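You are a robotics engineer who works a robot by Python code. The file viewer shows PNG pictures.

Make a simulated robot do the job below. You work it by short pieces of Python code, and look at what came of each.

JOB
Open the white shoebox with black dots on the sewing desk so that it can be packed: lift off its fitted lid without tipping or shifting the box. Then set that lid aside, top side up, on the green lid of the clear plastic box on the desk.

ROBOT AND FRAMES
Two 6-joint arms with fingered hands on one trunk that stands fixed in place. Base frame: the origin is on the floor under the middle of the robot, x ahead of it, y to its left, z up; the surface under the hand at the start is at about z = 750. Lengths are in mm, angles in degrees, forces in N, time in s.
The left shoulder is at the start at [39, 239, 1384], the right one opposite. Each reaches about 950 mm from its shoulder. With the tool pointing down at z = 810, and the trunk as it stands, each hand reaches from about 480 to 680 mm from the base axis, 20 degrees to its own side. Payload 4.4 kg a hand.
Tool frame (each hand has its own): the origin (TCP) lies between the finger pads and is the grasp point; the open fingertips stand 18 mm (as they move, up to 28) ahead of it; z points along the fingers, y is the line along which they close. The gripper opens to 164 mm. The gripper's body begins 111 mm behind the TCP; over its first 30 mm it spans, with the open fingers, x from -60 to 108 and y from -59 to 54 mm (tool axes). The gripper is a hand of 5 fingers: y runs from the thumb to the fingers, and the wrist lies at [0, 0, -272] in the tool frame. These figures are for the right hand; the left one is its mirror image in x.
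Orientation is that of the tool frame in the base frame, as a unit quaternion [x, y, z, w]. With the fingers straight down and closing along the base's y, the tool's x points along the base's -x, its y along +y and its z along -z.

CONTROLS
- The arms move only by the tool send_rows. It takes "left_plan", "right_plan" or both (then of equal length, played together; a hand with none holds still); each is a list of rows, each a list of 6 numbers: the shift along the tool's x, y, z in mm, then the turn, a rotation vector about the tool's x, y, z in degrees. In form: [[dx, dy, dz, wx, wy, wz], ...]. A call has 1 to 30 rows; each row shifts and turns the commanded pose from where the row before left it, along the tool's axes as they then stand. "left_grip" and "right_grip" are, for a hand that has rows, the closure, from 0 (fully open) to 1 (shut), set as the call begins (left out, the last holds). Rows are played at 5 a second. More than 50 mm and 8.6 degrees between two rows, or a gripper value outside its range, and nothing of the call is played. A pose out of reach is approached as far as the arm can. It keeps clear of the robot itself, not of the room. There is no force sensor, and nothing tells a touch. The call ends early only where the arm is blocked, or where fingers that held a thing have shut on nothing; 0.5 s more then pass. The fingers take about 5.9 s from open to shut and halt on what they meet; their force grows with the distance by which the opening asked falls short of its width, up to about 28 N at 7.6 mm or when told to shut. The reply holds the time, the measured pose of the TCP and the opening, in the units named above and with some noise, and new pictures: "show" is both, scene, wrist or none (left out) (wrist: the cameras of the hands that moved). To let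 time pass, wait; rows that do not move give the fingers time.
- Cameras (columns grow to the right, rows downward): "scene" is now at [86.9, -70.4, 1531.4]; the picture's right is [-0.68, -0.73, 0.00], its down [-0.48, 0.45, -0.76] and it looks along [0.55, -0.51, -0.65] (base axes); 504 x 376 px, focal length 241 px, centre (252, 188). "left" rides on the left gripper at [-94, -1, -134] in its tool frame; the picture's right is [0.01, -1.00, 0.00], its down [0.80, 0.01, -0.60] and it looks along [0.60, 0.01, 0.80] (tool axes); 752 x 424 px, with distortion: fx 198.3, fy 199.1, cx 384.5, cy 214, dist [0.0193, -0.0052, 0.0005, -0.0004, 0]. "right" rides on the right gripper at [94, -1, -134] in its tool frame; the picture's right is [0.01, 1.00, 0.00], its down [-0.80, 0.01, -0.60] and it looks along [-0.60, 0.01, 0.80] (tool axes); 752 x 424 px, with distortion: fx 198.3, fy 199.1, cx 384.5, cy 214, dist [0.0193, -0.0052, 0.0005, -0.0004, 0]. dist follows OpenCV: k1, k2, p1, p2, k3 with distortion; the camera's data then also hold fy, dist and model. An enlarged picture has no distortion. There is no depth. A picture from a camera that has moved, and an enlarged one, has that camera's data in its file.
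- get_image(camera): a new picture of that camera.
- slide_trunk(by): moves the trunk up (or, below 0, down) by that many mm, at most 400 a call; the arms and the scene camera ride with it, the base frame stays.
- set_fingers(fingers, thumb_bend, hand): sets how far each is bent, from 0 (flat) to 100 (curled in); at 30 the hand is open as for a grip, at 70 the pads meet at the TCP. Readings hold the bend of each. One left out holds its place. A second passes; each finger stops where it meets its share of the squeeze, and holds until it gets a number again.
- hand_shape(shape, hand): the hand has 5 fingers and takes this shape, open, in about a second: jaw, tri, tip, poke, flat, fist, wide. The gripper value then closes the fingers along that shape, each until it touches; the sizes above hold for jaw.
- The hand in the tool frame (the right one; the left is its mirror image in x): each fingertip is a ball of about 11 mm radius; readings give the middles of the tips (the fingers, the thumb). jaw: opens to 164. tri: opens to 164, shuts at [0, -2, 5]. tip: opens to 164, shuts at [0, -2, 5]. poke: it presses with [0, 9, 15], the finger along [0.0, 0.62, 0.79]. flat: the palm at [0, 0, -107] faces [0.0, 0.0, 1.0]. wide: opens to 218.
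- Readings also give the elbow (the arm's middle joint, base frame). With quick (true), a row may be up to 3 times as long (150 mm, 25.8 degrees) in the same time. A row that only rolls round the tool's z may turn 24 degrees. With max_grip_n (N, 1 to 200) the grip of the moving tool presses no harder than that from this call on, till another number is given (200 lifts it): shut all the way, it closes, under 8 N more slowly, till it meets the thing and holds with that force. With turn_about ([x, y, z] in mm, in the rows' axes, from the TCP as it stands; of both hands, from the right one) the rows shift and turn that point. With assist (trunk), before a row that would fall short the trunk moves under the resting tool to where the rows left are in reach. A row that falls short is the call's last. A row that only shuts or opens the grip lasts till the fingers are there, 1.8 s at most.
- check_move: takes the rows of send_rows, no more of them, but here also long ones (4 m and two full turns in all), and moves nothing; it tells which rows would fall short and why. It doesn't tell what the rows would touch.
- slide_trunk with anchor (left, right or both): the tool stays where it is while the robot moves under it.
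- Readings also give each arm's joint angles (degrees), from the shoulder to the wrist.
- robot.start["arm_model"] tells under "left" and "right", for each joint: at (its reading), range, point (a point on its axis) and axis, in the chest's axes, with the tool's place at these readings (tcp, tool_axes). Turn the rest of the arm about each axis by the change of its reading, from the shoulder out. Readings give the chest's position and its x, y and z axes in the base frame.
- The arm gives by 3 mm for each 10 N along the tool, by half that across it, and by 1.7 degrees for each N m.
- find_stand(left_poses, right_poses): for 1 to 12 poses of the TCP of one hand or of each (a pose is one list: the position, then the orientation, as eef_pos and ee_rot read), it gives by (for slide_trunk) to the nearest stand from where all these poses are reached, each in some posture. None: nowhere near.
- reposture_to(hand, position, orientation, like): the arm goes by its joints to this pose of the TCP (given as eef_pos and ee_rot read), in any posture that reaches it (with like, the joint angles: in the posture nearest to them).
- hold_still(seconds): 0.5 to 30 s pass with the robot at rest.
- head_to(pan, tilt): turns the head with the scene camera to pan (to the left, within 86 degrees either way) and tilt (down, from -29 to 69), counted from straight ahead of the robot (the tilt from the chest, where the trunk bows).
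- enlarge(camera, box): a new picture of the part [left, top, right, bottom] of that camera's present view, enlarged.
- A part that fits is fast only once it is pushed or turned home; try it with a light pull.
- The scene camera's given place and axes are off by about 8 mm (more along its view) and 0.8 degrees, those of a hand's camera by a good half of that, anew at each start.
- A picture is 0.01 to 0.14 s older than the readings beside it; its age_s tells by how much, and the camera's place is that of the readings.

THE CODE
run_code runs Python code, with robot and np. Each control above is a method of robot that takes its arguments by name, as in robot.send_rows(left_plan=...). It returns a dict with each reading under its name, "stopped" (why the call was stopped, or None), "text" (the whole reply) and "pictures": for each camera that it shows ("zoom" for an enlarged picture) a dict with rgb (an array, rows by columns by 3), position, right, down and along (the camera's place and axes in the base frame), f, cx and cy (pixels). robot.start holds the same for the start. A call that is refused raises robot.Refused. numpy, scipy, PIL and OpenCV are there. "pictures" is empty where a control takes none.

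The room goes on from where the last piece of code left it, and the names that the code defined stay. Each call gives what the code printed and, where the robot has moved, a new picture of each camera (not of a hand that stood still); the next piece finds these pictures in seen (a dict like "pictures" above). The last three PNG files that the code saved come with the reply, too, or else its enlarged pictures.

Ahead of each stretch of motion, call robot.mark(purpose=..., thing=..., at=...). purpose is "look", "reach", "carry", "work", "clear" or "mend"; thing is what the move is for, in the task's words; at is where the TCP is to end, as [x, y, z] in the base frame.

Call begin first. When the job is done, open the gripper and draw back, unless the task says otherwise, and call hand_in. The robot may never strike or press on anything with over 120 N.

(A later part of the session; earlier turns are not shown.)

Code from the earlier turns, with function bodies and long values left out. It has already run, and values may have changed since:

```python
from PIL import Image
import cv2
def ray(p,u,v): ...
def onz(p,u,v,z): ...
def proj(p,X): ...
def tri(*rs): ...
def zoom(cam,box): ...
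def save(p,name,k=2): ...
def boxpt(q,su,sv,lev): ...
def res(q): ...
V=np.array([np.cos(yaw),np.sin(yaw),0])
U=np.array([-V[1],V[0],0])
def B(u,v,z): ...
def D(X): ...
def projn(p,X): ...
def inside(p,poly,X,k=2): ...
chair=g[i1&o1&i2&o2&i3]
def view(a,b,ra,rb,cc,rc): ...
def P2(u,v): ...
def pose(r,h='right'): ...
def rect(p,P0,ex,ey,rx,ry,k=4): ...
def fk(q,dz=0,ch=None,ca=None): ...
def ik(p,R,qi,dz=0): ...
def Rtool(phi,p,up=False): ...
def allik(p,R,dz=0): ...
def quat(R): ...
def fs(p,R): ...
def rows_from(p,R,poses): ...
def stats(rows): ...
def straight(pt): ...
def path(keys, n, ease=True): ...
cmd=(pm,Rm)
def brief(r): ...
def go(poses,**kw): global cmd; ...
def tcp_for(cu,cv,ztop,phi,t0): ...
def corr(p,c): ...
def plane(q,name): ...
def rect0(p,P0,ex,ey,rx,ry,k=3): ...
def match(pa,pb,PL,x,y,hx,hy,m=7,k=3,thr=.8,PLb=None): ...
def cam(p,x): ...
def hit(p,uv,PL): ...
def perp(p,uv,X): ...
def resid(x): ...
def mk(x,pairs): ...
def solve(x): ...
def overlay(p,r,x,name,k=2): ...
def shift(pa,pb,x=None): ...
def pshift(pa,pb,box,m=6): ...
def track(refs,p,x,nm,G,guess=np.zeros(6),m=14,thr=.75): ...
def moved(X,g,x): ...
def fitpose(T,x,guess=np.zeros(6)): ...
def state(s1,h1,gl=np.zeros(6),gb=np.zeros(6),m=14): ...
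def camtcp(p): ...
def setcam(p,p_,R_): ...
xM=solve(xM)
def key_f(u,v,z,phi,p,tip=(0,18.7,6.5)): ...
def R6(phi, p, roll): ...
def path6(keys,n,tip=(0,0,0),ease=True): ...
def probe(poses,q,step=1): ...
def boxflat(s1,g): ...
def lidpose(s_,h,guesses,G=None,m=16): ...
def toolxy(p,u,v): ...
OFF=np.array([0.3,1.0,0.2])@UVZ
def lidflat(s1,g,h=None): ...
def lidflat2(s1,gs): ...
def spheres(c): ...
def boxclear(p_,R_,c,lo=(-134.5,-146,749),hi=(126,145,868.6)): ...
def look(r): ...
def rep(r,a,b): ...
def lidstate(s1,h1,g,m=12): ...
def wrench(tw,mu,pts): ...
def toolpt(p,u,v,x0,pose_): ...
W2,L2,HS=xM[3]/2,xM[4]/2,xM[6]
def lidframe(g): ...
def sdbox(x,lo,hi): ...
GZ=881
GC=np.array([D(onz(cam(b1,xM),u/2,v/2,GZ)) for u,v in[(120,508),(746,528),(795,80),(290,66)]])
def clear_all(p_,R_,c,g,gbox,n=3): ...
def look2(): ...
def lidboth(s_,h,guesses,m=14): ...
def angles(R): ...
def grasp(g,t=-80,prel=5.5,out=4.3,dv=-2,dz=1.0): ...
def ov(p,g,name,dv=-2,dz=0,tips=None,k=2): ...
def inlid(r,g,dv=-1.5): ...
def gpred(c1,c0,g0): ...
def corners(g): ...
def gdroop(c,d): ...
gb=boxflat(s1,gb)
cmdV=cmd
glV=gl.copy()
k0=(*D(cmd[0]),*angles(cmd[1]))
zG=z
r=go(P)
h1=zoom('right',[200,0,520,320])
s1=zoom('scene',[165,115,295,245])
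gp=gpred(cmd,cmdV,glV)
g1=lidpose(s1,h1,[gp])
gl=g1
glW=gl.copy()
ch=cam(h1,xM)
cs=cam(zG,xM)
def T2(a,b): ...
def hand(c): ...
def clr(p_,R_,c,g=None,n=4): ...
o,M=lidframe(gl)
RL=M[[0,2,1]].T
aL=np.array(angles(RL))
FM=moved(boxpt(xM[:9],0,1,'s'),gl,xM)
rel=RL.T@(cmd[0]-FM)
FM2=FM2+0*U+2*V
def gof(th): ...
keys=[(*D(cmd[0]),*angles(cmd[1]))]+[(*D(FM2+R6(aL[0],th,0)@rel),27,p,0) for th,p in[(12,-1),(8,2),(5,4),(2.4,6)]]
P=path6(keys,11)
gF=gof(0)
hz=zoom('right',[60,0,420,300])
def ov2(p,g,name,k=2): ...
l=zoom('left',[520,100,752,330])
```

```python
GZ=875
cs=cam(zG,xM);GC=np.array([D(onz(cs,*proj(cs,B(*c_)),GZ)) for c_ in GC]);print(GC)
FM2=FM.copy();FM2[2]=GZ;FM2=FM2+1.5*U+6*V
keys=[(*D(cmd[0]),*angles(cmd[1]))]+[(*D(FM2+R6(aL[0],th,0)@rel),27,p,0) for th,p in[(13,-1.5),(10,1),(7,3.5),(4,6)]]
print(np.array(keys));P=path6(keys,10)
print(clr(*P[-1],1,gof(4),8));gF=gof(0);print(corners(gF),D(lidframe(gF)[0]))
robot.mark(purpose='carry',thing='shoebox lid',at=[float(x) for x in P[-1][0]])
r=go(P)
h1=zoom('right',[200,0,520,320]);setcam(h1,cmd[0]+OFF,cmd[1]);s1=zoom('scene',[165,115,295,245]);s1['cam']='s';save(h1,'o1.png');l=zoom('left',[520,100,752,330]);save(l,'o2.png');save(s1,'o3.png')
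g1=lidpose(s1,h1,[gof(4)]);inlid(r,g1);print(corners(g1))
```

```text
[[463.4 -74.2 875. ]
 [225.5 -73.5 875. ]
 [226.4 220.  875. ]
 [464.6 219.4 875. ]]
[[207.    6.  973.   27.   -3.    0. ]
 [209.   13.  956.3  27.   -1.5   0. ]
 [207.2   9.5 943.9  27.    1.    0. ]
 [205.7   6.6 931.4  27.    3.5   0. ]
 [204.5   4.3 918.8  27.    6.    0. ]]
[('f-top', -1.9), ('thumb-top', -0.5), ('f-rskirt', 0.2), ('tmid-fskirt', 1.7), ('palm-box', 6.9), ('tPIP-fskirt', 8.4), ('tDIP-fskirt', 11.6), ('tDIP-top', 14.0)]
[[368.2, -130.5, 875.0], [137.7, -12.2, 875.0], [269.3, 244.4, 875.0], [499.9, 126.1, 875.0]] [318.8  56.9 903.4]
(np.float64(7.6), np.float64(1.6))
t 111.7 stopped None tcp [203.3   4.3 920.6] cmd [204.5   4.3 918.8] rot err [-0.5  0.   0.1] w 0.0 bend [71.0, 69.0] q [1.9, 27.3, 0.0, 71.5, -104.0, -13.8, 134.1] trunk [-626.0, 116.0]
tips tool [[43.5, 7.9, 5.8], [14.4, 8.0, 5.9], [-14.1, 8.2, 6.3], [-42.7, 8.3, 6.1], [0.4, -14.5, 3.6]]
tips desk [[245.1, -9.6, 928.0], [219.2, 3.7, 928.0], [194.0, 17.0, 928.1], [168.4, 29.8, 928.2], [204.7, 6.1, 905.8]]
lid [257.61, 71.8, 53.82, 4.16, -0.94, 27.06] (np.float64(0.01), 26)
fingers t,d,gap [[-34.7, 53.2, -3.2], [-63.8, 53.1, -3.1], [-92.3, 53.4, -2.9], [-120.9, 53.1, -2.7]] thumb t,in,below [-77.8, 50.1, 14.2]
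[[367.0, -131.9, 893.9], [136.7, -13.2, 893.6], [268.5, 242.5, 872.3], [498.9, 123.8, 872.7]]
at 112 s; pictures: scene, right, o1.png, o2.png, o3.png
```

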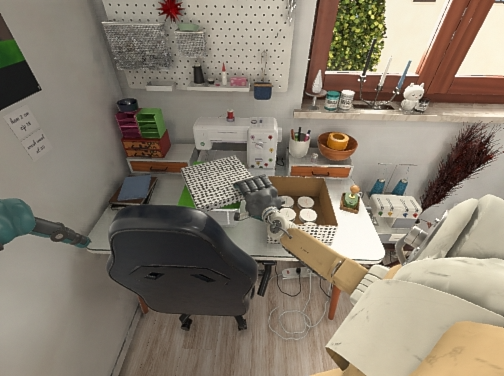

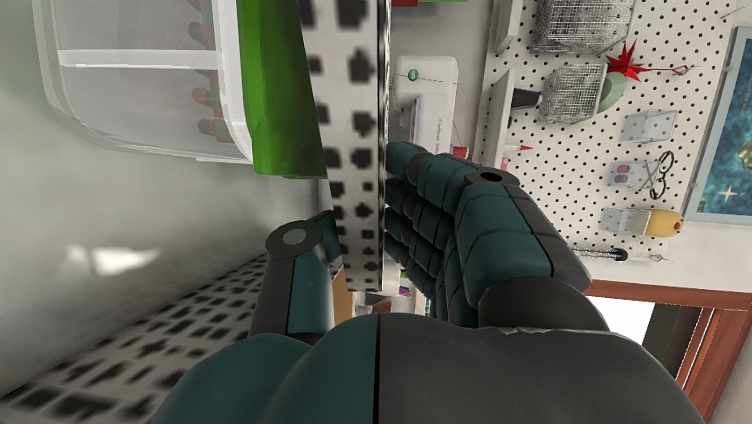

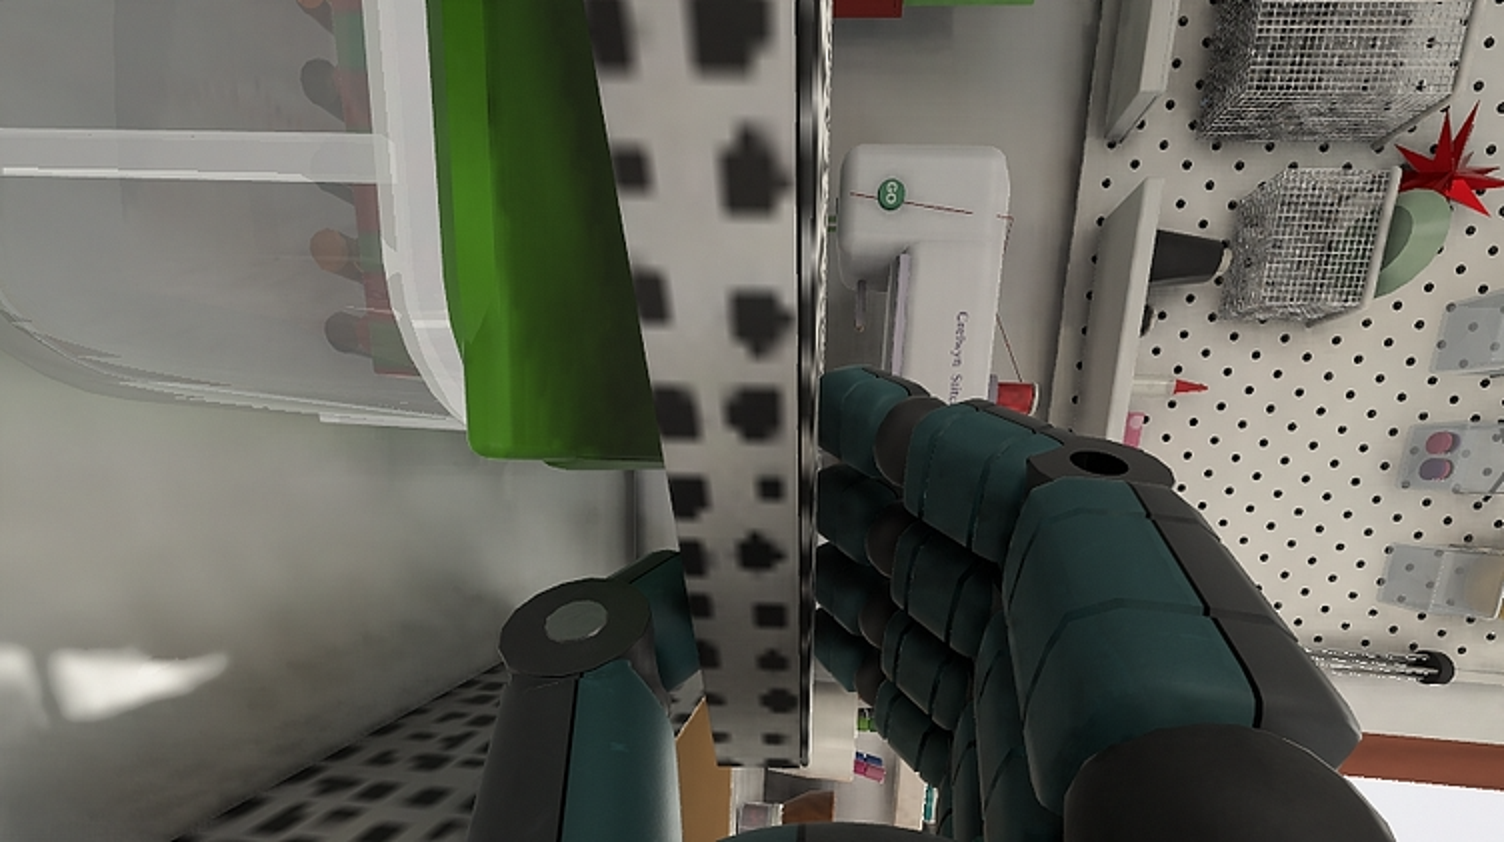

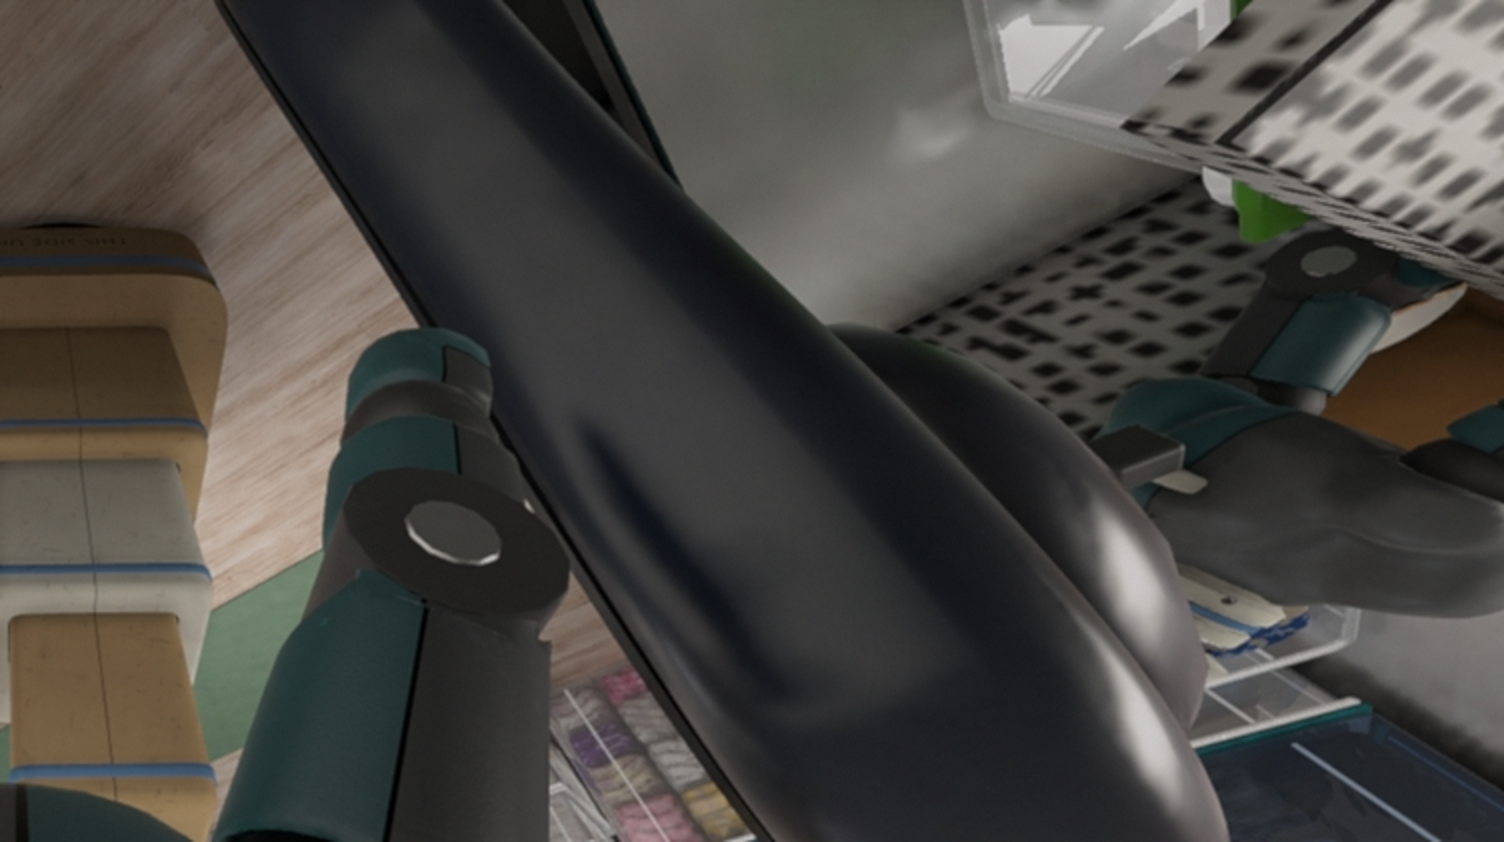

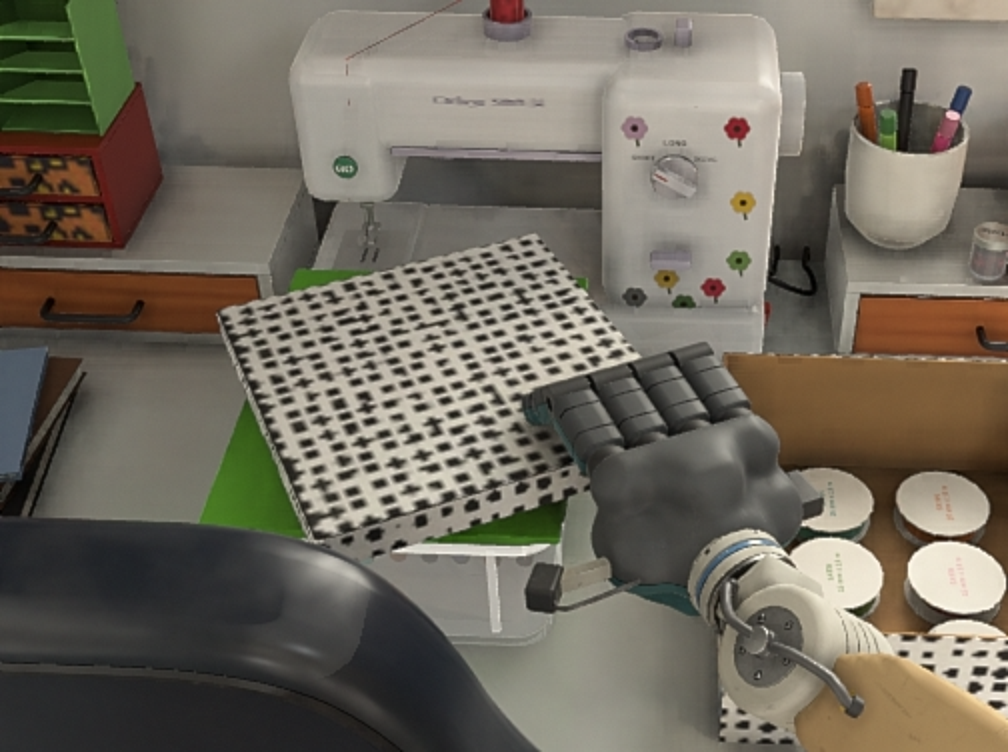

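```python
gl=g1;hX1,sX1,lX=h1,s1,l;GZ=873.5;FM2[2]=GZ;gF=gof(0)
k0=np.array((*D(cmd[0]),*angles(cmd[1])));P=path6([k0,(206.5,8.5,907,27,13,0)],14)
for i in(2,5,8,11,13):print(i,clr(*P[i],max(.48,1-(i+1)*.2/5.9),None,3))
print(clr(*P[-1],.48,gF,6));q=probe(P,np.array(r['right_joint angles']),7)
robot.mark(purpose='clear',thing='shoebox lid',at=[float(x) for x in P[-1][0]])
r=go(P,right_grip=0.48)
h1=zoom('right',[200,0,520,320]);setcam(h1,cmd[0]+OFF,cmd[1]);s1=zoom('scene',[165,115,295,245]);s1['cam']='s';save(h1,'o1.png');l=zoom('left',[520,100,752,330]);save(l,'o2.png');save(s1,'o3.png')
g1=lidpose(s1,h1,[gF]);inlid(r,g1);print(corners(g1))
```

```text
2 [('palm-box', 7.4), ('thumb-green', 12.9), ('tDIP-green', 14.3)]
5 [('thumb-green', 5.9), ('palm-box', 8.4), ('tDIP-green', 13.2)]
8 [('thumb-green', 4.1), ('palm-box', 9.4), ('tDIP-green', 13.9)]
11 [('thumb-green', 5.0), ('palm-box', 10.4), ('tDIP-green', 14.7)]
13 [('thumb-green', 5.6), ('palm-box', 10.7), ('tDIP-green', 15.4)]
[('thumb-green', 6.0), ('tmid-fskirt', 10.0), ('palm-box', 10.7), ('tPIP-fskirt', 14.1), ('tDIP-green', 15.7), ('tDIP-fskirt', 16.3)]
tcp [205.5   6.4 912.9] q [  3.3  27.7  70.7 -84.9 -10.9 115.6] 0.0 chair [61, 129, 97] low finger [ 177.3   45.7 1003.4] PIP [176.8 -49.9 862.6]
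tcp [206.5   8.5 907. ] q [  3.7  28.4  71.8 -57.5 -10.4  89. ] 0.0 chair [63, 134, 100] low finger [180.8  52.7 996. ] PIP [176.5 -50.4 860.7]
(np.float64(1.2), np.float64(0.7))
t 115.1 stopped None tcp [205.1   8.5 907.5] cmd [206.5   8.5 907. ] rot err [-0.2  0.2  0.1] w 85.8 bend [49.0, 49.0] q [2.5, 28.7, 0.0, 74.1, -56.1, -11.0, 87.8] trunk [-626.0, 116.0]
tips tool [[43.1, 54.3, 6.4], [14.0, 54.3, 5.9], [-13.6, 54.9, 5.7], [-42.5, 54.7, 6.7], [-0.2, -57.9, 2.8]]
tips desk [[251.6, 5.1, 959.1], [225.5, 18.0, 959.2], [200.9, 30.5, 959.8], [175.6, 44.5, 959.3], [200.4, -0.4, 850.4]]
lid [254.73, 66.48, 32.47, -0.04, 0.07, 26.75] (np.float64(0.01), 22)
fingers t,d,gap [[-34.7, 76.5, 46.6], [-63.8, 76.0, 46.7], [-91.4, 75.9, 47.4], [-120.3, 76.9, 47.0]] thumb t,in,below [-78.1, 47.6, -22.2]
[[365.5, -134.7, 872.5], [134.5, -17.2, 872.2], [265.2, 239.9, 872.5], [496.2, 122.4, 872.8]]
at 115 s; pictures: scene, right, o1.png, o2.png, o3.png
```

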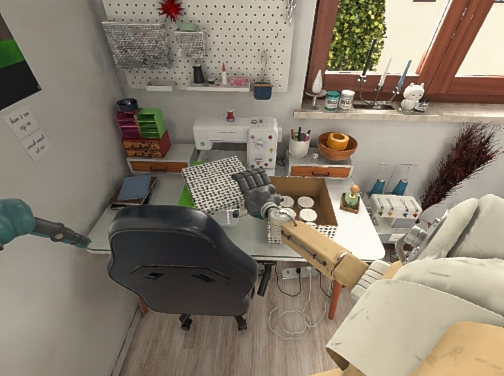

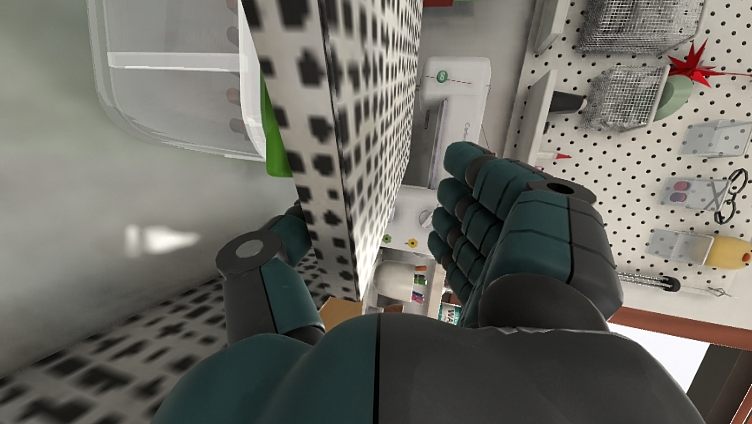

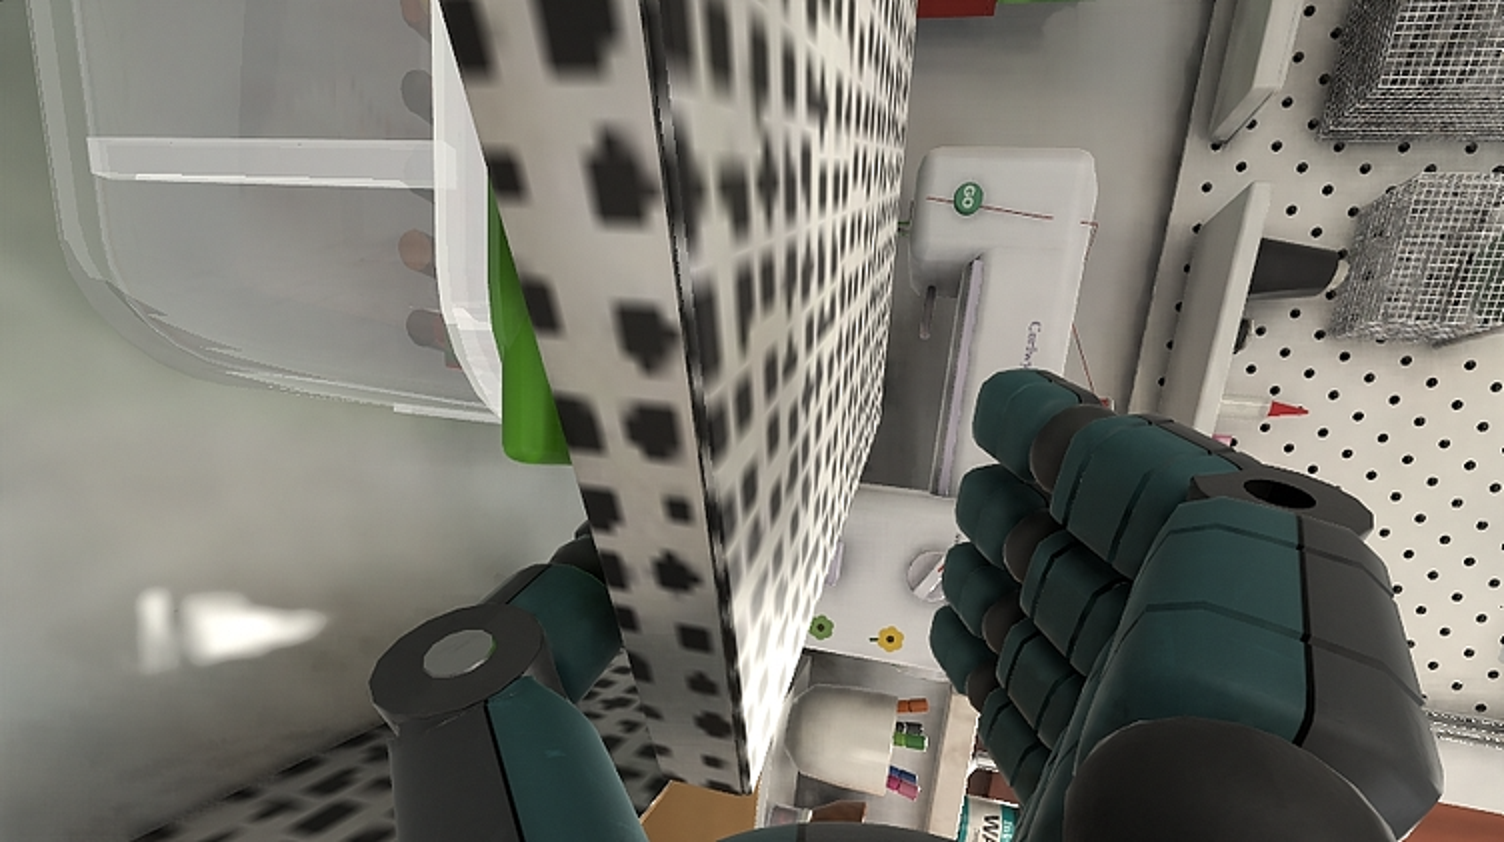

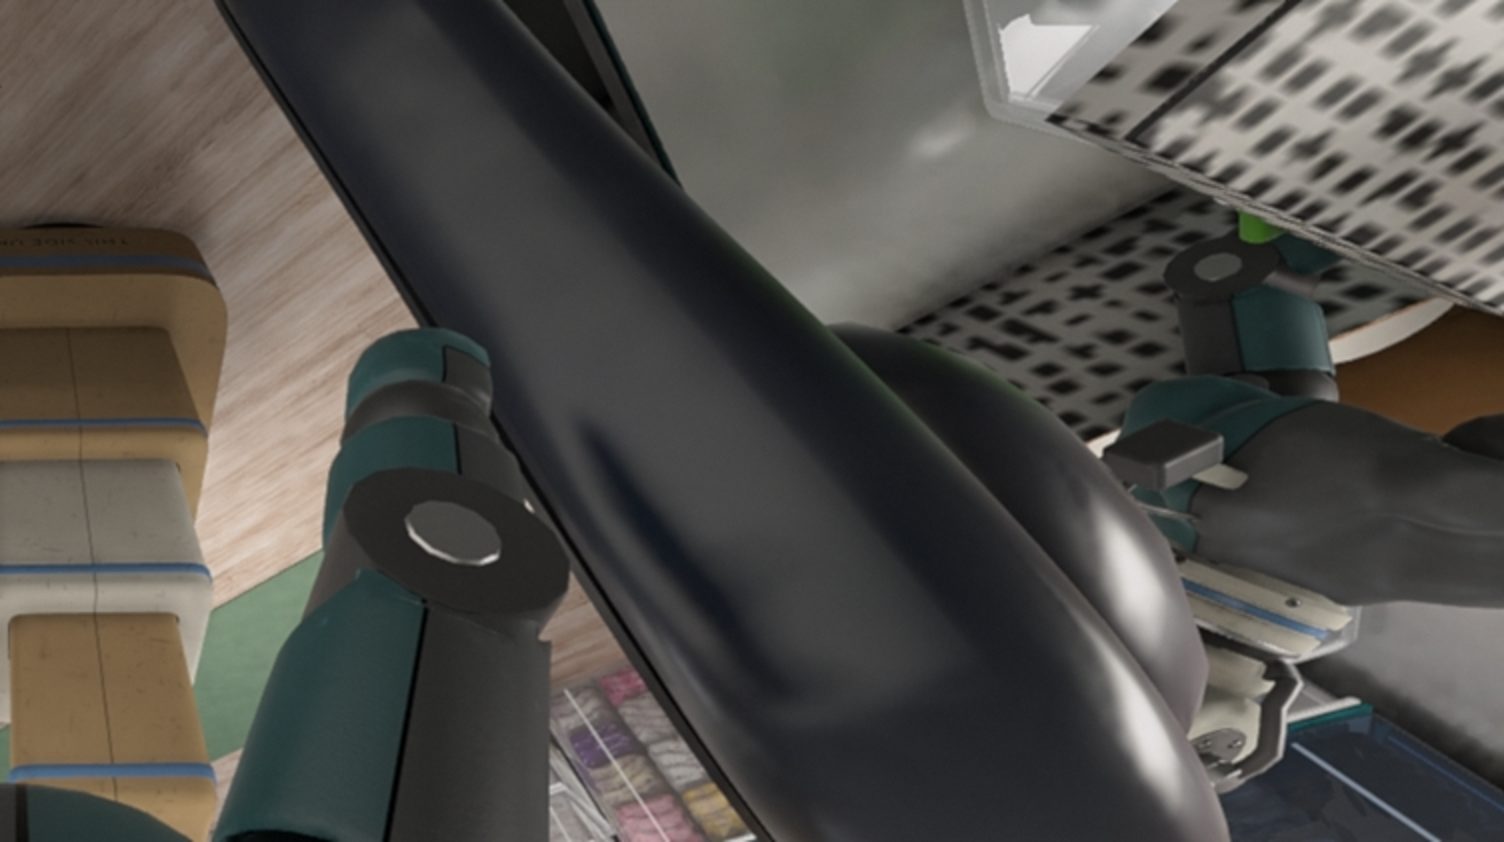

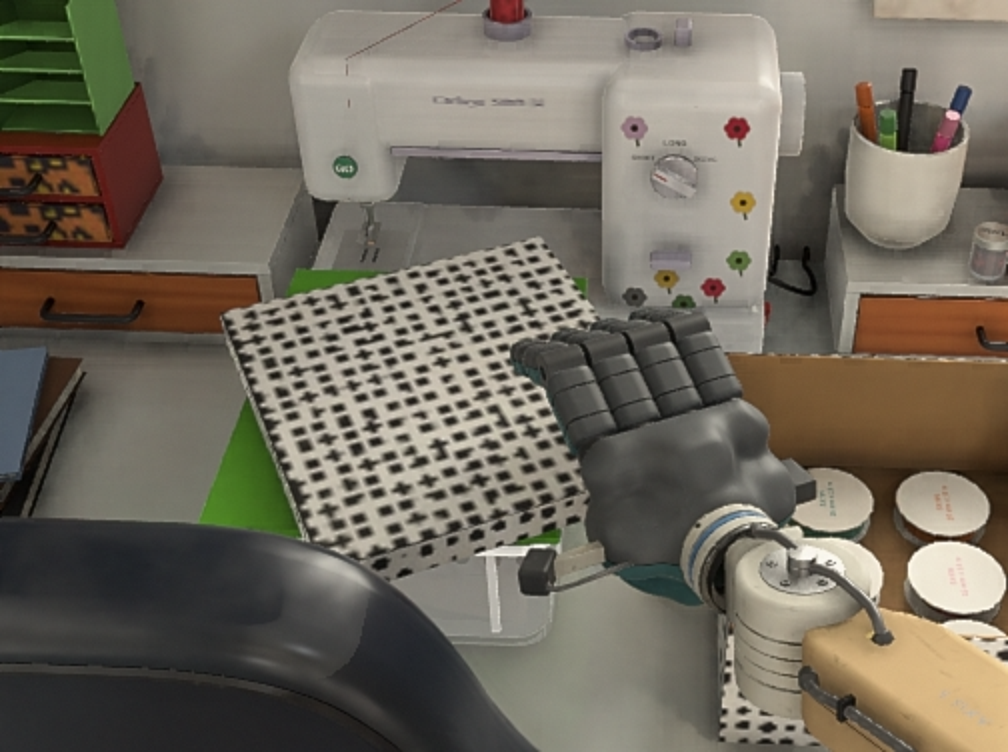

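```python
gl=g1;gPlaced=gl.copy()
TH2=np.array([0,-57,3.]);t0=D(cmd[0]+cmd[1]@TH2);print(t0)
keys=[(*t0,27,13,0),(195,-36,850,25,19,0),(183,-72,853,22,24,0),(172,-82,885,20,25,0),(150,-92,950,17,25,0)]
P=path6(keys,11,TH2)
for p_ in P:print(D(p_[0]+p_[1]@TH2),clr(*p_,.48,gl,4))
q=probe(P,np.array(r['right_joint angles']),2)
keys2=keys+[(70,-115,1000,12,24,0),(-60,-135,1010,5,22,0)]
PP=path6(keys2,22,TH2)
for p_ in PP:print(D(p_[0]+p_[1]@TH2),clr(*p_,.48,gl,2))
q=probe(PP,np.array(r['right_joint angles']),2);print(stats(rows_from(*cmd,PP)))
```

```text
[202.   -0.3 850.8]
[200.9  -7.8 850.4] [('thumb-green', 7.1), ('tmid-fskirt', 8.3), ('palm-box', 13.1), ('tPIP-fskirt', 13.5)]
[198.6 -20.1 850.1] [('tDIP-fskirt', 9.1), ('thumb-green', 9.4), ('tmid-fskirt', 11.5), ('palm-box', 17.1)]
[195. -36. 850.] [('tDIP-fskirt', 9.8), ('thumb-fskirt', 9.9), ('thumb-green', 13.0), ('tmid-fskirt', 21.6)]
[189.3 -56.7 850.8] [('thumb-fskirt', 9.0), ('thumb-green', 18.7), ('tDIP-fskirt', 22.2), ('tprox-box', 23.8)]
[182.3 -72.9 853.5] [('thumb-fskirt', 18.5), ('tprox-box', 21.2), ('tPIP-box', 23.1), ('thumb-green', 25.7)]
[175.4 -79.7 873.4] [('tPIP-box', 21.6), ('thumb-fskirt', 21.9), ('thumb-top', 29.7), ('tprox-box', 30.1)]
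[168.6 -84.1 895.1] [('thumb-fskirt', 28.9), ('thumb-top', 29.0), ('tPIP-box', 31.0), ('tmid-box', 37.8)]
[162.2 -87.7 913.7] [('thumb-top', 36.7), ('thumb-fskirt', 36.7), ('tPIP-box', 44.4), ('tmid-box', 48.7)]
[156.8 -90.1 929.9] [('thumb-top', 47.1), ('thumb-fskirt', 47.1), ('tPIP-box', 58.1), ('tmid-box', 60.9)]
[152.6 -91.5 942.4] [('thumb-top', 56.5), ('thumb-fskirt', 56.5), ('tPIP-box', 69.5), ('cam-chair', 69.8)]
[150. -92. 950.] [('thumb-top', 62.5), ('thumb-fskirt', 62.5), ('cam-chair', 73.7), ('thumb-rskirt', 74.9)]
tcp [204.5  -8.1 905.6] q [  1.4  28.1  77.9 -32.9 -15.3  64.6] 0.0 chair [56, 128, 93] low finger [180.3  40.4 992.8] PIP [174.3 -70.  863.3]
tcp [196.7 -39.6 904.8] q [ -2.3  27.2  87.7 -18.7 -26.2  50.7] 0.0 chair [44, 115, 81] low finger [173.8  15.4 988.4] PIP [ 167.8 -106.2  869.4]
tcp [182.9 -59.8 926.3] q [ -5.1  28.2  97.  -14.7 -36.6  48.6] 0.0 chair [49, 117, 83] low finger [ 158.6   -2.1 1007.7] PIP [ 156.8 -129.3  894.6]
tcp [169.  -67.4 966.7] q [ -7.   31.7 105.3 -12.5 -44.6  50. ] 0.0 chair [67, 129, 99] low finger [ 142.8  -10.5 1048. ] PIP [ 145.4 -137.9  935.1]
tcp [158.9 -71.1 995.3] q [ -7.9  35.1 110.3 -10.7 -49.8  51.8] 0.0 chair [79, 145, 111] low finger [ 131.4  -14.7 1076.6] PIP [ 136.8 -142.   963.7]
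tcp [ 156.2  -71.6 1002.9] q [ -8.   36.2 111.5 -10.1 -51.1  52.3] 0.0 chair [83, 151, 115] low finger [ 128.5  -15.3 1084.3] PIP [ 134.5 -142.6  971.4]
[201.   -7.2 850.4] [('thumb-green', 7.0), ('tmid-fskirt', 8.3)]
[199.2 -17.1 850.1] [('thumb-green', 8.8), ('tDIP-fskirt', 9.9)]
[196.5 -29.7 850. ] [('tDIP-fskirt', 8.4), ('thumb-green', 11.5)]
[192.6 -45.3 850.2] [('thumb-fskirt', 7.7), ('tDIP-fskirt', 14.2)]
[186.8 -64.  851.5] [('thumb-fskirt', 12.4), ('thumb-green', 21.2)]
[180.4 -75.2 856.8] [('thumb-fskirt', 19.3), ('tPIP-box', 21.6)]
[173.6 -81.  879.9] [('tPIP-box', 23.6), ('thumb-fskirt', 23.9)]
[166.7 -85.  902.8] [('thumb-top', 30.6), ('thumb-fskirt', 30.6)]
[159.8 -88.1 927.4] [('thumb-top', 43.2), ('thumb-fskirt', 43.2)]
[150.8 -91.7 948.7] [('thumb-top', 61.1), ('thumb-fskirt', 61.1)]
[136.2 -96.9 965.8] [('thumb-top', 81.0), ('thumb-fskirt', 81.0)]
[ 115.5 -103.4  981.5] [('cam-chair', 100.0), ('thumb-box', 101.5)]
[  92.1 -109.8  993.6] [('thumb-box', 113.6), ('cam-chair', 114.5)]
[  69.6 -115.1 1000.1] [('thumb-box', 120.1), ('tDIP-box', 122.3)]
[  48.4 -119.3 1003. ] [('thumb-box', 123.1), ('tDIP-box', 125.2)]
[  27.7 -123.1 1005.4] [('thumb-box', 125.5), ('tDIP-box', 127.5)]
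[   8.  -126.4 1007.3] [('thumb-box', 127.3), ('tDIP-box', 129.3)]
[ -10.3 -129.1 1008.5] [('thumb-box', 128.6), ('tDIP-box', 130.7)]
[ -26.8 -131.3 1009.4] [('thumb-box', 129.4), ('tDIP-box', 131.5)]
[ -40.9 -133.  1009.8] [('thumb-box', 129.8), ('tDIP-box', 132.0)]
[ -52.1 -134.2 1010. ] [('thumb-box', 130.0), ('tDIP-box', 132.2)]
[ -60. -135. 1010.] [('thumb-box', 130.0), ('tDIP-box', 132.3)]
tcp [204.9  -5.7 905.7] q [  1.7  28.2  77.1 -35.3 -14.4  66.9] 0.0 chair [57, 129, 94] low finger [180.5  42.3 993.2] PIP [174.7 -67.1 862.9]
tcp [199.6 -29.8 904.7] q [ -1.2  27.5  84.8 -21.2 -22.8  53.1] 0.0 chair [48, 118, 84] low finger [176.5  23.4 989.4] PIP [170.1 -94.9 867.2]
tcp [188.  -55.9 910. ] q [ -4.3  27.   93.1 -16.4 -32.6  49. ] 0.0 chair [41, 114, 78] low finger [164.4   1.5 991.8] PIP [ 161.  -124.7  877.6]
tcp [173.7 -64.9 955.8] q [ -6.4  30.7 103.  -12.9 -42.4  49.3] 0.0 chair [61, 125, 94] low finger [ 148.1   -7.6 1037.1] PIP [ 149.3 -135.   924.2]
tcp [ 157.1  -71.2 1001.6] q [ -8.   36.  111.3 -10.2 -50.8  52.2] 0.0 chair [82, 150, 114] low finger [ 129.4  -15.  1082.9] PIP [ 135.3 -142.3  970.1]
tcp [ 120.7  -83.  1034.6] q [-12.6  44.1 118.6  -8.9 -56.4  59.9] 0.0 chair [109, 182, 140] low finger [  90.5  -28.5 1116.2] PIP [ 102.1 -154.7 1002.6]
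tcp [  73.8  -95.1 1053.4] q [-20.   54.4 123.7  -9.5 -58.5  72.4] 0.0 chair [138, 214, 167] low finger [  40.9  -42.9 1135.5] PIP [  58.5 -167.2 1020.5]
tcp [  31.  -103.5 1059. ] q [-27.7  63.3 125.9 -12.3 -58.8  85.4] 0.0 chair [162, 239, 185] low finger [  -4.1  -53.6 1141.5] PIP [  18.8 -175.9 1025.3]
tcp [  -7.8 -110.  1062.3] q [-35.4  72.1 126.8 -15.8 -59.2  99. ] 0.0 chair [181, 262, 205] low finger [ -44.8  -62.2 1145.3] PIP [ -17.4 -182.4 1027.9]
tcp [ -38.9 -114.2 1063.7] q [-42.3  79.4 126.8 -19.3 -60.1 110.9] 0.0 chair [195, 281, 222] low finger [ -77.4  -68.2 1147. ] PIP [ -46.5 -186.6 1028.7]
tcp [ -58.4 -116.5 1064. ] q [-46.7  84.  126.5 -21.5 -61.  118.5] 0.0 chair [206, 293, 234] low finger [ -97.6  -71.6 1147.6] PIP [ -64.7 -188.8 1028.6]
(np.float64(27.6), np.float64(3.0))
at 115 s; pictures: none, as the robot has not moved
```

```python
keys2=[(*t0,27,13,0),(195,-36,851,25,19,0),(184,-69,856,22,23,0),(174,-78,888,20,24,0),(150,-82,950,18,24,0),(100,-80,980,16,23,0),(40,-75,985,14,22,0)]
PP=path6(keys2,17,TH2);ok=True
for i,p_ in enumerate(PP):
    a=min([clr(*p_,max(0,.48-(i+d)*.2/5.9),gl,1)[0] for d in(0,3)],key=lambda t:t[1]);print(D(p_[0]),a);ok&=a[1]>6
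q=probe(PP,np.array(r['right_joint angles']),4)
if ok and q[1]<56:
    robot.mark(purpose='clear',thing='shoebox lid',at=[float(x) for x in PP[-1][0]])
    r=go(PP,right_grip=0.0)
    s1=zoom('scene',[165,115,295,245]);s1['cam']='s';save(s1,'o3.png');s2=zoom('scene',[245,140,365,255]);s2['cam']='s';save(s2,'o1.png');l=zoom('left',[520,20,752,250]);save(l,'o2.png')
    g1=lidpose(s1,None,[gl]);print(corners(g1),g1-gl);gb1=boxflat(s2,gb)
```

```text
[206.    2.8 906.8] ('thumb-green', 7.0)
[204.9  -5.9 906.4] ('thumb-green', 9.2)
[202.7 -17.2 906. ] ('tDIP-fskirt', 11.8)
[199.  -31.9 906.1] ('thumb-fskirt', 14.2)
[193.1 -48.2 908.5] ('tprox-box', 21.4)
[186.9 -55.5 920.3] ('tPIP-box', 19.9)
[180.  -59.1 944. ] ('tPIP-box', 24.3)
[172.7 -61.1 967.2] ('thumb-top', 34.6)
[164.2 -62.3 990. ] ('thumb-top', 42.9)
[ 152.7  -62.5 1007.4] ('thumb-box', 49.4)
[ 134.5  -62.2 1021.8] ('thumb-box', 55.8)
[ 113.8  -61.5 1031.6] ('thumb-box', 62.3)
[  95.3  -60.8 1035.1] ('thumb-box', 65.2)
[  78.5  -59.7 1037.2] ('thumb-box', 67.0)
[  63.8  -58.6 1038.3] ('thumb-box', 68.0)
[  52.3  -57.7 1038.8] ('thumb-box', 68.5)
[  44.5  -57.  1039. ] ('thumb-box', 68.5)
tcp [199.  -31.9 906.1] q [ -1.5  27.5  85.6 -21.1 -23.5  53. ] 0.0 chair [47, 117, 83] low finger [175.7  21.4 990.7] PIP [169.7 -97.3 868.8]
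tcp [172.7 -61.1 967.2] q [ -6.3  31.7 103.8 -13.1 -42.6  50.3] 0.0 chair [67, 130, 100] low finger [ 146.5   -5.2 1049.3] PIP [ 148.5 -130.7  934.4]
tcp [ 113.8  -61.5 1031.6] q [-12.9  47.1 114.4  -8.5 -50.1  62.2] 0.0 chair [127, 193, 157] low finger [  84.6   -8.2 1114.4] PIP [  93.2 -131.9  997.7]
tcp [  52.3  -57.7 1038.8] q [-21.3  58.2 115.2 -11.5 -47.1  77.9] 0.0 chair [170, 234, 197] low finger [  20.8   -6.9 1122.4] PIP [  34.4 -128.  1003.6]
tcp [  44.5  -57.  1039. ] q [-22.5  59.5 115.1 -12.1 -46.6  80.1] 0.0 chair [176, 239, 202] low finger [  12.8   -6.5 1122.6] PIP [  26.9 -127.4 1003.6]
at 115 s; pictures: none, as the robot has not moved
```

```python
keys2=[(*t0,27,13,0),(195,-36,851,25,19,0),(184,-69,856,22,23,0),(174,-78,888,20,24,0),(150,-88,950,18,23,0),(115,-98,975,17,21,0),(70,-108,982,16,19,0)]
PP=path6(keys2,16,TH2);ok=True
for i,p_ in enumerate(PP):
    a=min([clr(*p_,max(0,.48-(i+d)*.2/5.9),gl,1)[0] for d in(0,3)],key=lambda t:t[1]);ok&=a[1]>6
print(ok,a);q=probe(PP,np.array(r['right_joint angles']),4)
if ok and q[1]<56:
    robot.mark(purpose='clear',thing='shoebox lid',at=[float(x) for x in PP[-1][0]])
    r=go(PP,right_grip=0.0)
    s1=zoom('scene',[165,115,295,245]);s1['cam']='s';save(s1,'o3.png');s2=zoom('scene',[245,140,365,255]);s2['cam']='s';save(s2,'o1.png');l=zoom('left',[520,100,752,330]);save(l,'o2.png')
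    g1=lidpose(s1,None,[gl]);print(corners(g1),g1-gl);gb1=boxflat(s2,gb)
```

```text
True ('thumb-box', 64.8)
tcp [199.1 -31.6 906. ] q [ -1.4  27.5  85.5 -21.2 -23.4  53. ] 0.0 chair [47, 117, 83] low finger [175.8  21.7 990.7] PIP [169.8 -96.9 868.7]
tcp [173.3 -62.7 965. ] q [ -6.5  31.2 103.7 -13.8 -42.2  50.4] 0.0 chair [64, 127, 97] low finger [ 147.1   -7.  1047.2] PIP [ 149.1 -132.3  931.9]
tcp [ 122.6  -80.4 1028.5] q [-14.4  42.7 116.3 -13.5 -48.8  61.5] 0.0 chair [106, 175, 138] low finger [  93.2  -29.5 1112.8] PIP [ 101.4 -149.3  992. ]
tcp [  74.3  -92.9 1036.9] q [-22.9  50.2 119.4 -19.4 -46.9  74.9] 0.0 chair [132, 205, 156] low finger [  43.2  -45.6 1122.5] PIP [  54.9 -160.7  997.7]
(np.float64(24.6), np.float64(2.7))
t 118.8 stopped None tcp [  72.1  -92.6 1038.4] cmd [  74.3  -92.9 1036.9] rot err [0.1 0.1 0. ] w 163.1 bend [30.0, 30.0] q [-24.0, 51.6, 0.0, 120.8, -19.7, -47.5, 76.4] trunk [-626.0, 116.0]
tips tool [[43.6, 93.0, 5.8], [13.7, 93.2, 5.6], [-14.8, 93.4, 6.5], [-42.9, 93.0, 5.8], [0.5, -96.8, 2.5]]
tips desk [[123.8, -70.1, 1124.4], [95.0, -62.0, 1124.6], [67.9, -53.2, 1124.5], [40.7, -46.2, 1124.3], [64.5, -121.0, 946.1]]
lid [254.77, 66.6, 32.24, -0.05, 0.08, 26.75] (np.float64(0.01), 30)
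[[365.5, -134.6, 872.3], [134.5, -17.1, 872.0], [265.3, 240.0, 872.3], [496.2, 122.5, 872.6]] [ 0.   0.1 -0.2 -0.   0.  -0. ]
box [-5.12, -0.31, -0.03] 25 0.02 centre shift [-5.2 -0.3  0. ]
at 119 s; pictures: scene, right, o3.png, o1.png, o2.png
```

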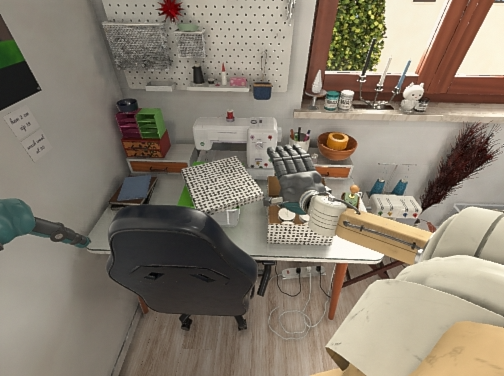

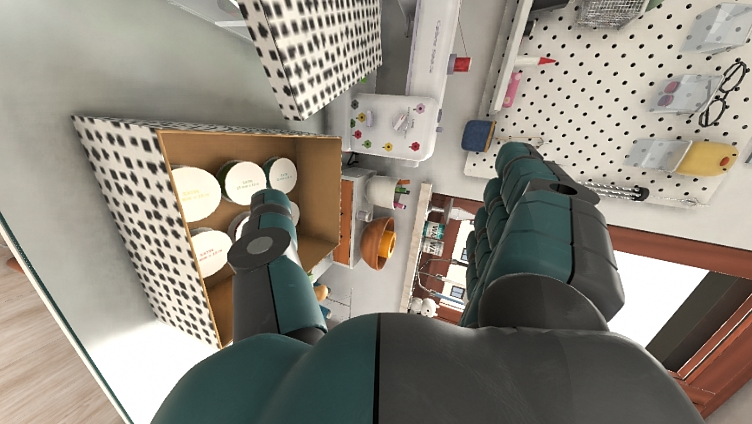

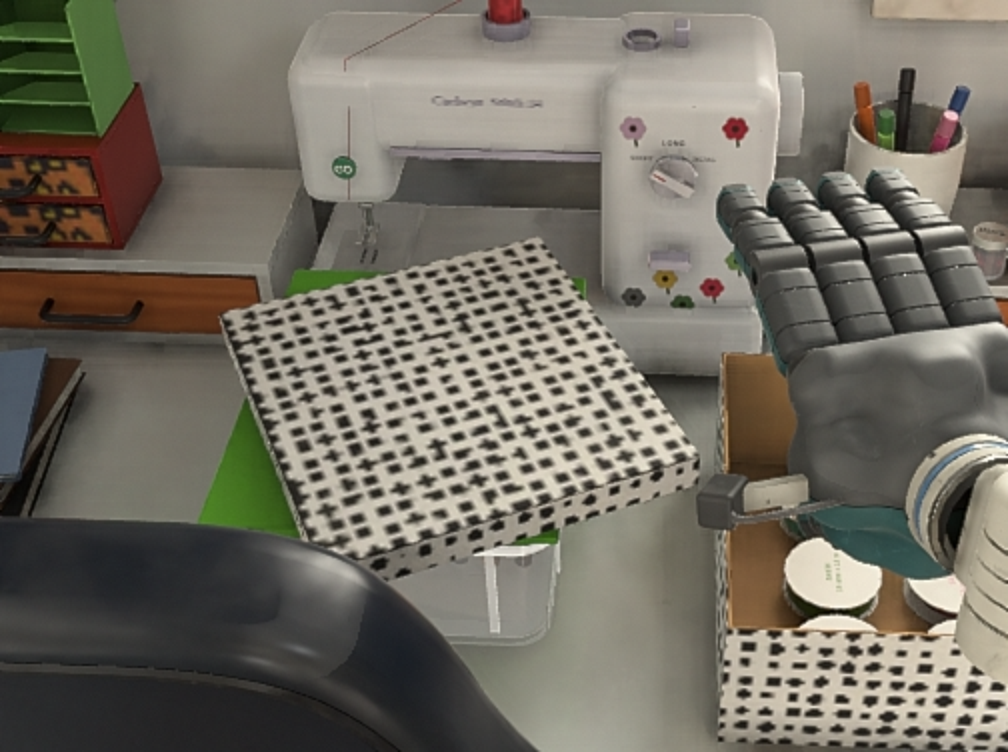

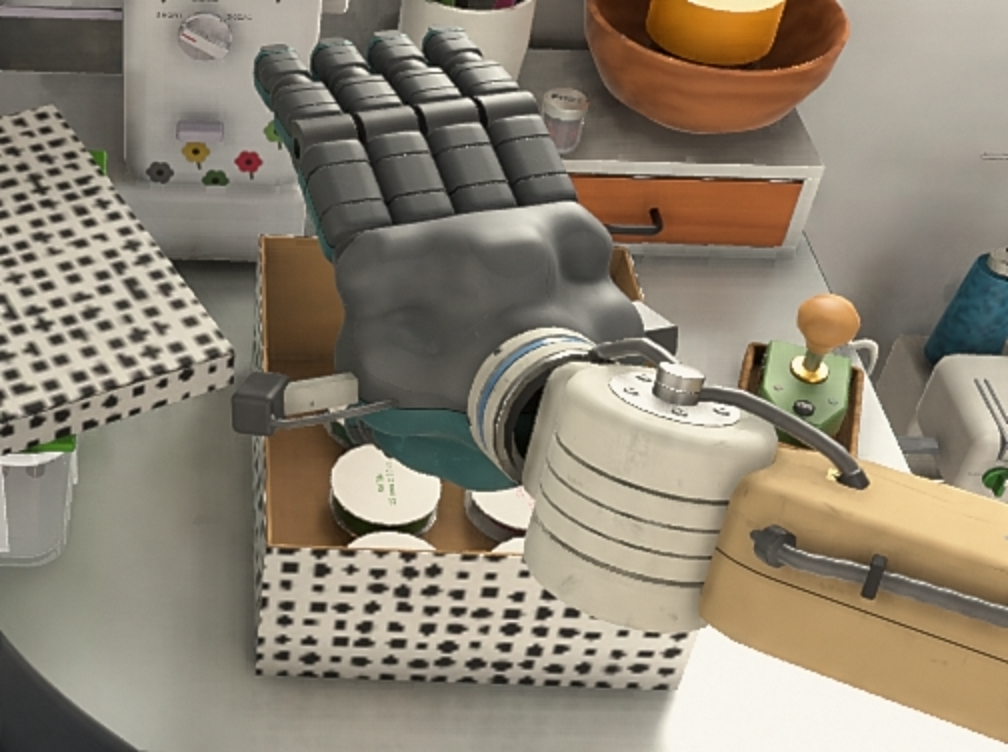

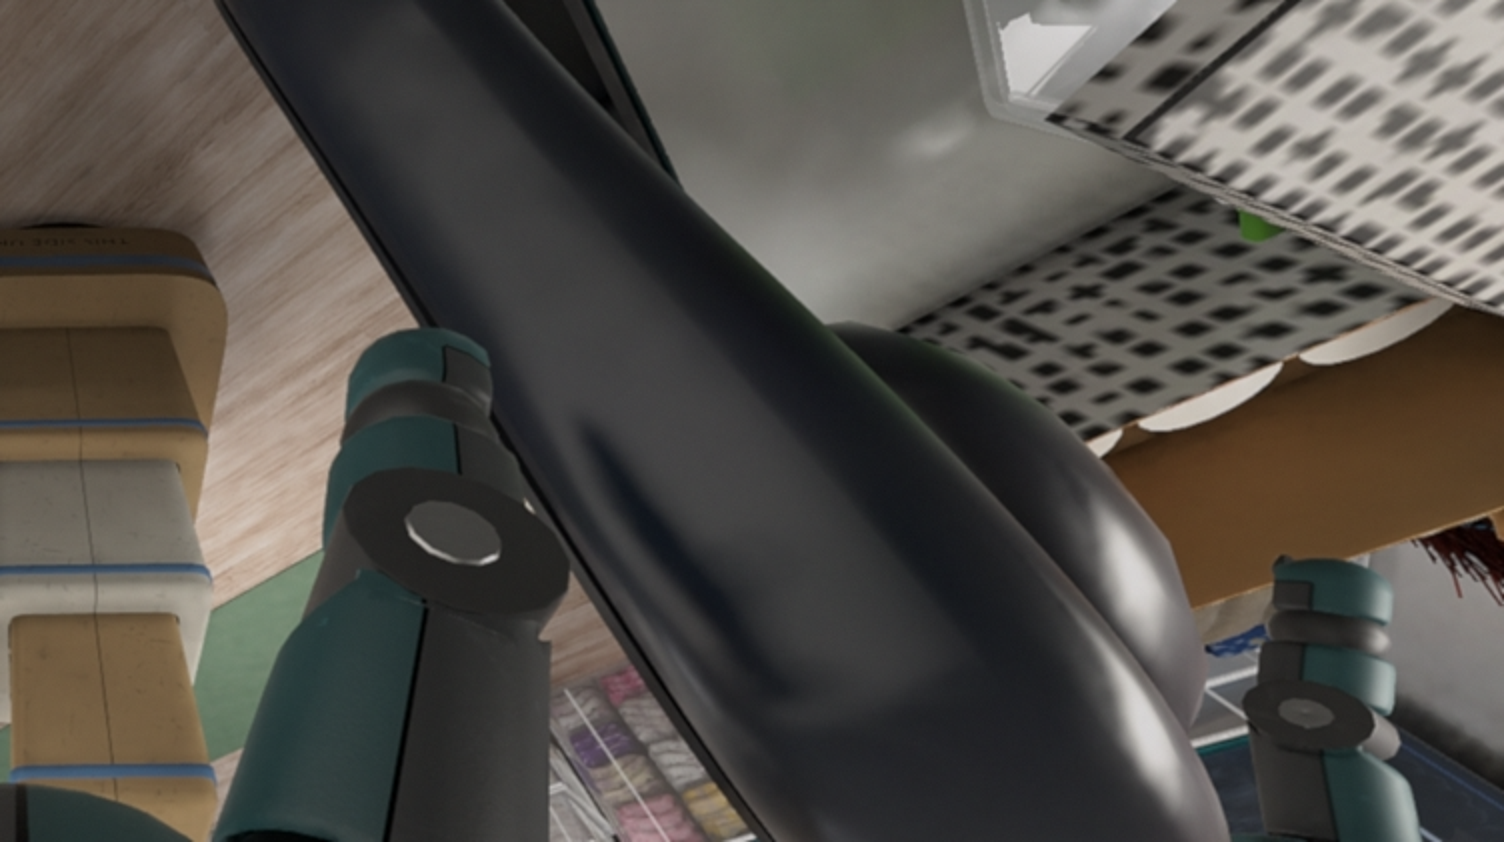

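```python
now=robot.get_image(camera='scene')['pictures']['scene'];st=robot.start['pictures']['scene']
Image.fromarray(np.concatenate([st['rgb'][60:330,80:440],now['rgb'][60:330,80:440]],1)).resize((2160,810),Image.BICUBIC).save('o1.png')
C=np.array(corners(g1))[:,:2].astype(np.float32);ar,_=cv2.intersectConvexConvex(C,GC[:,:2].astype(np.float32))
print('lid centre',C.mean(0),'green centre',GC.mean(0),'share of lid over green',ar/cv2.contourArea(C))
```

```text
lid centre [315.4  52.7] green centre [345.   72.9 875. ] share of lid over green 0.7767467626933376
at 119 s; pictures: none, as the robot has not moved
```

```python
Image.fromarray(np.concatenate([st['rgb'][60:330,80:440],now['rgb'][60:330,80:440]],1)).resize((1440,540),Image.BICUBIC).save('cmp.png')
```

```text
at 119 s; pictures: cmp.png
```

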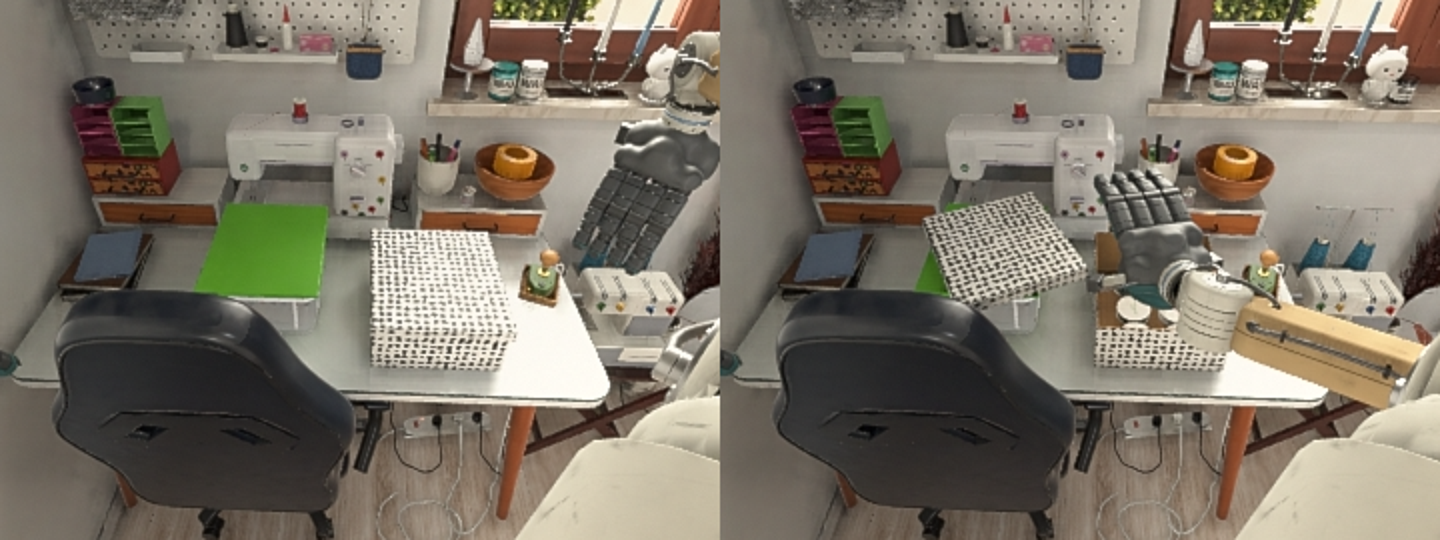

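Request:
hand_in()

```text
Handed in.
```

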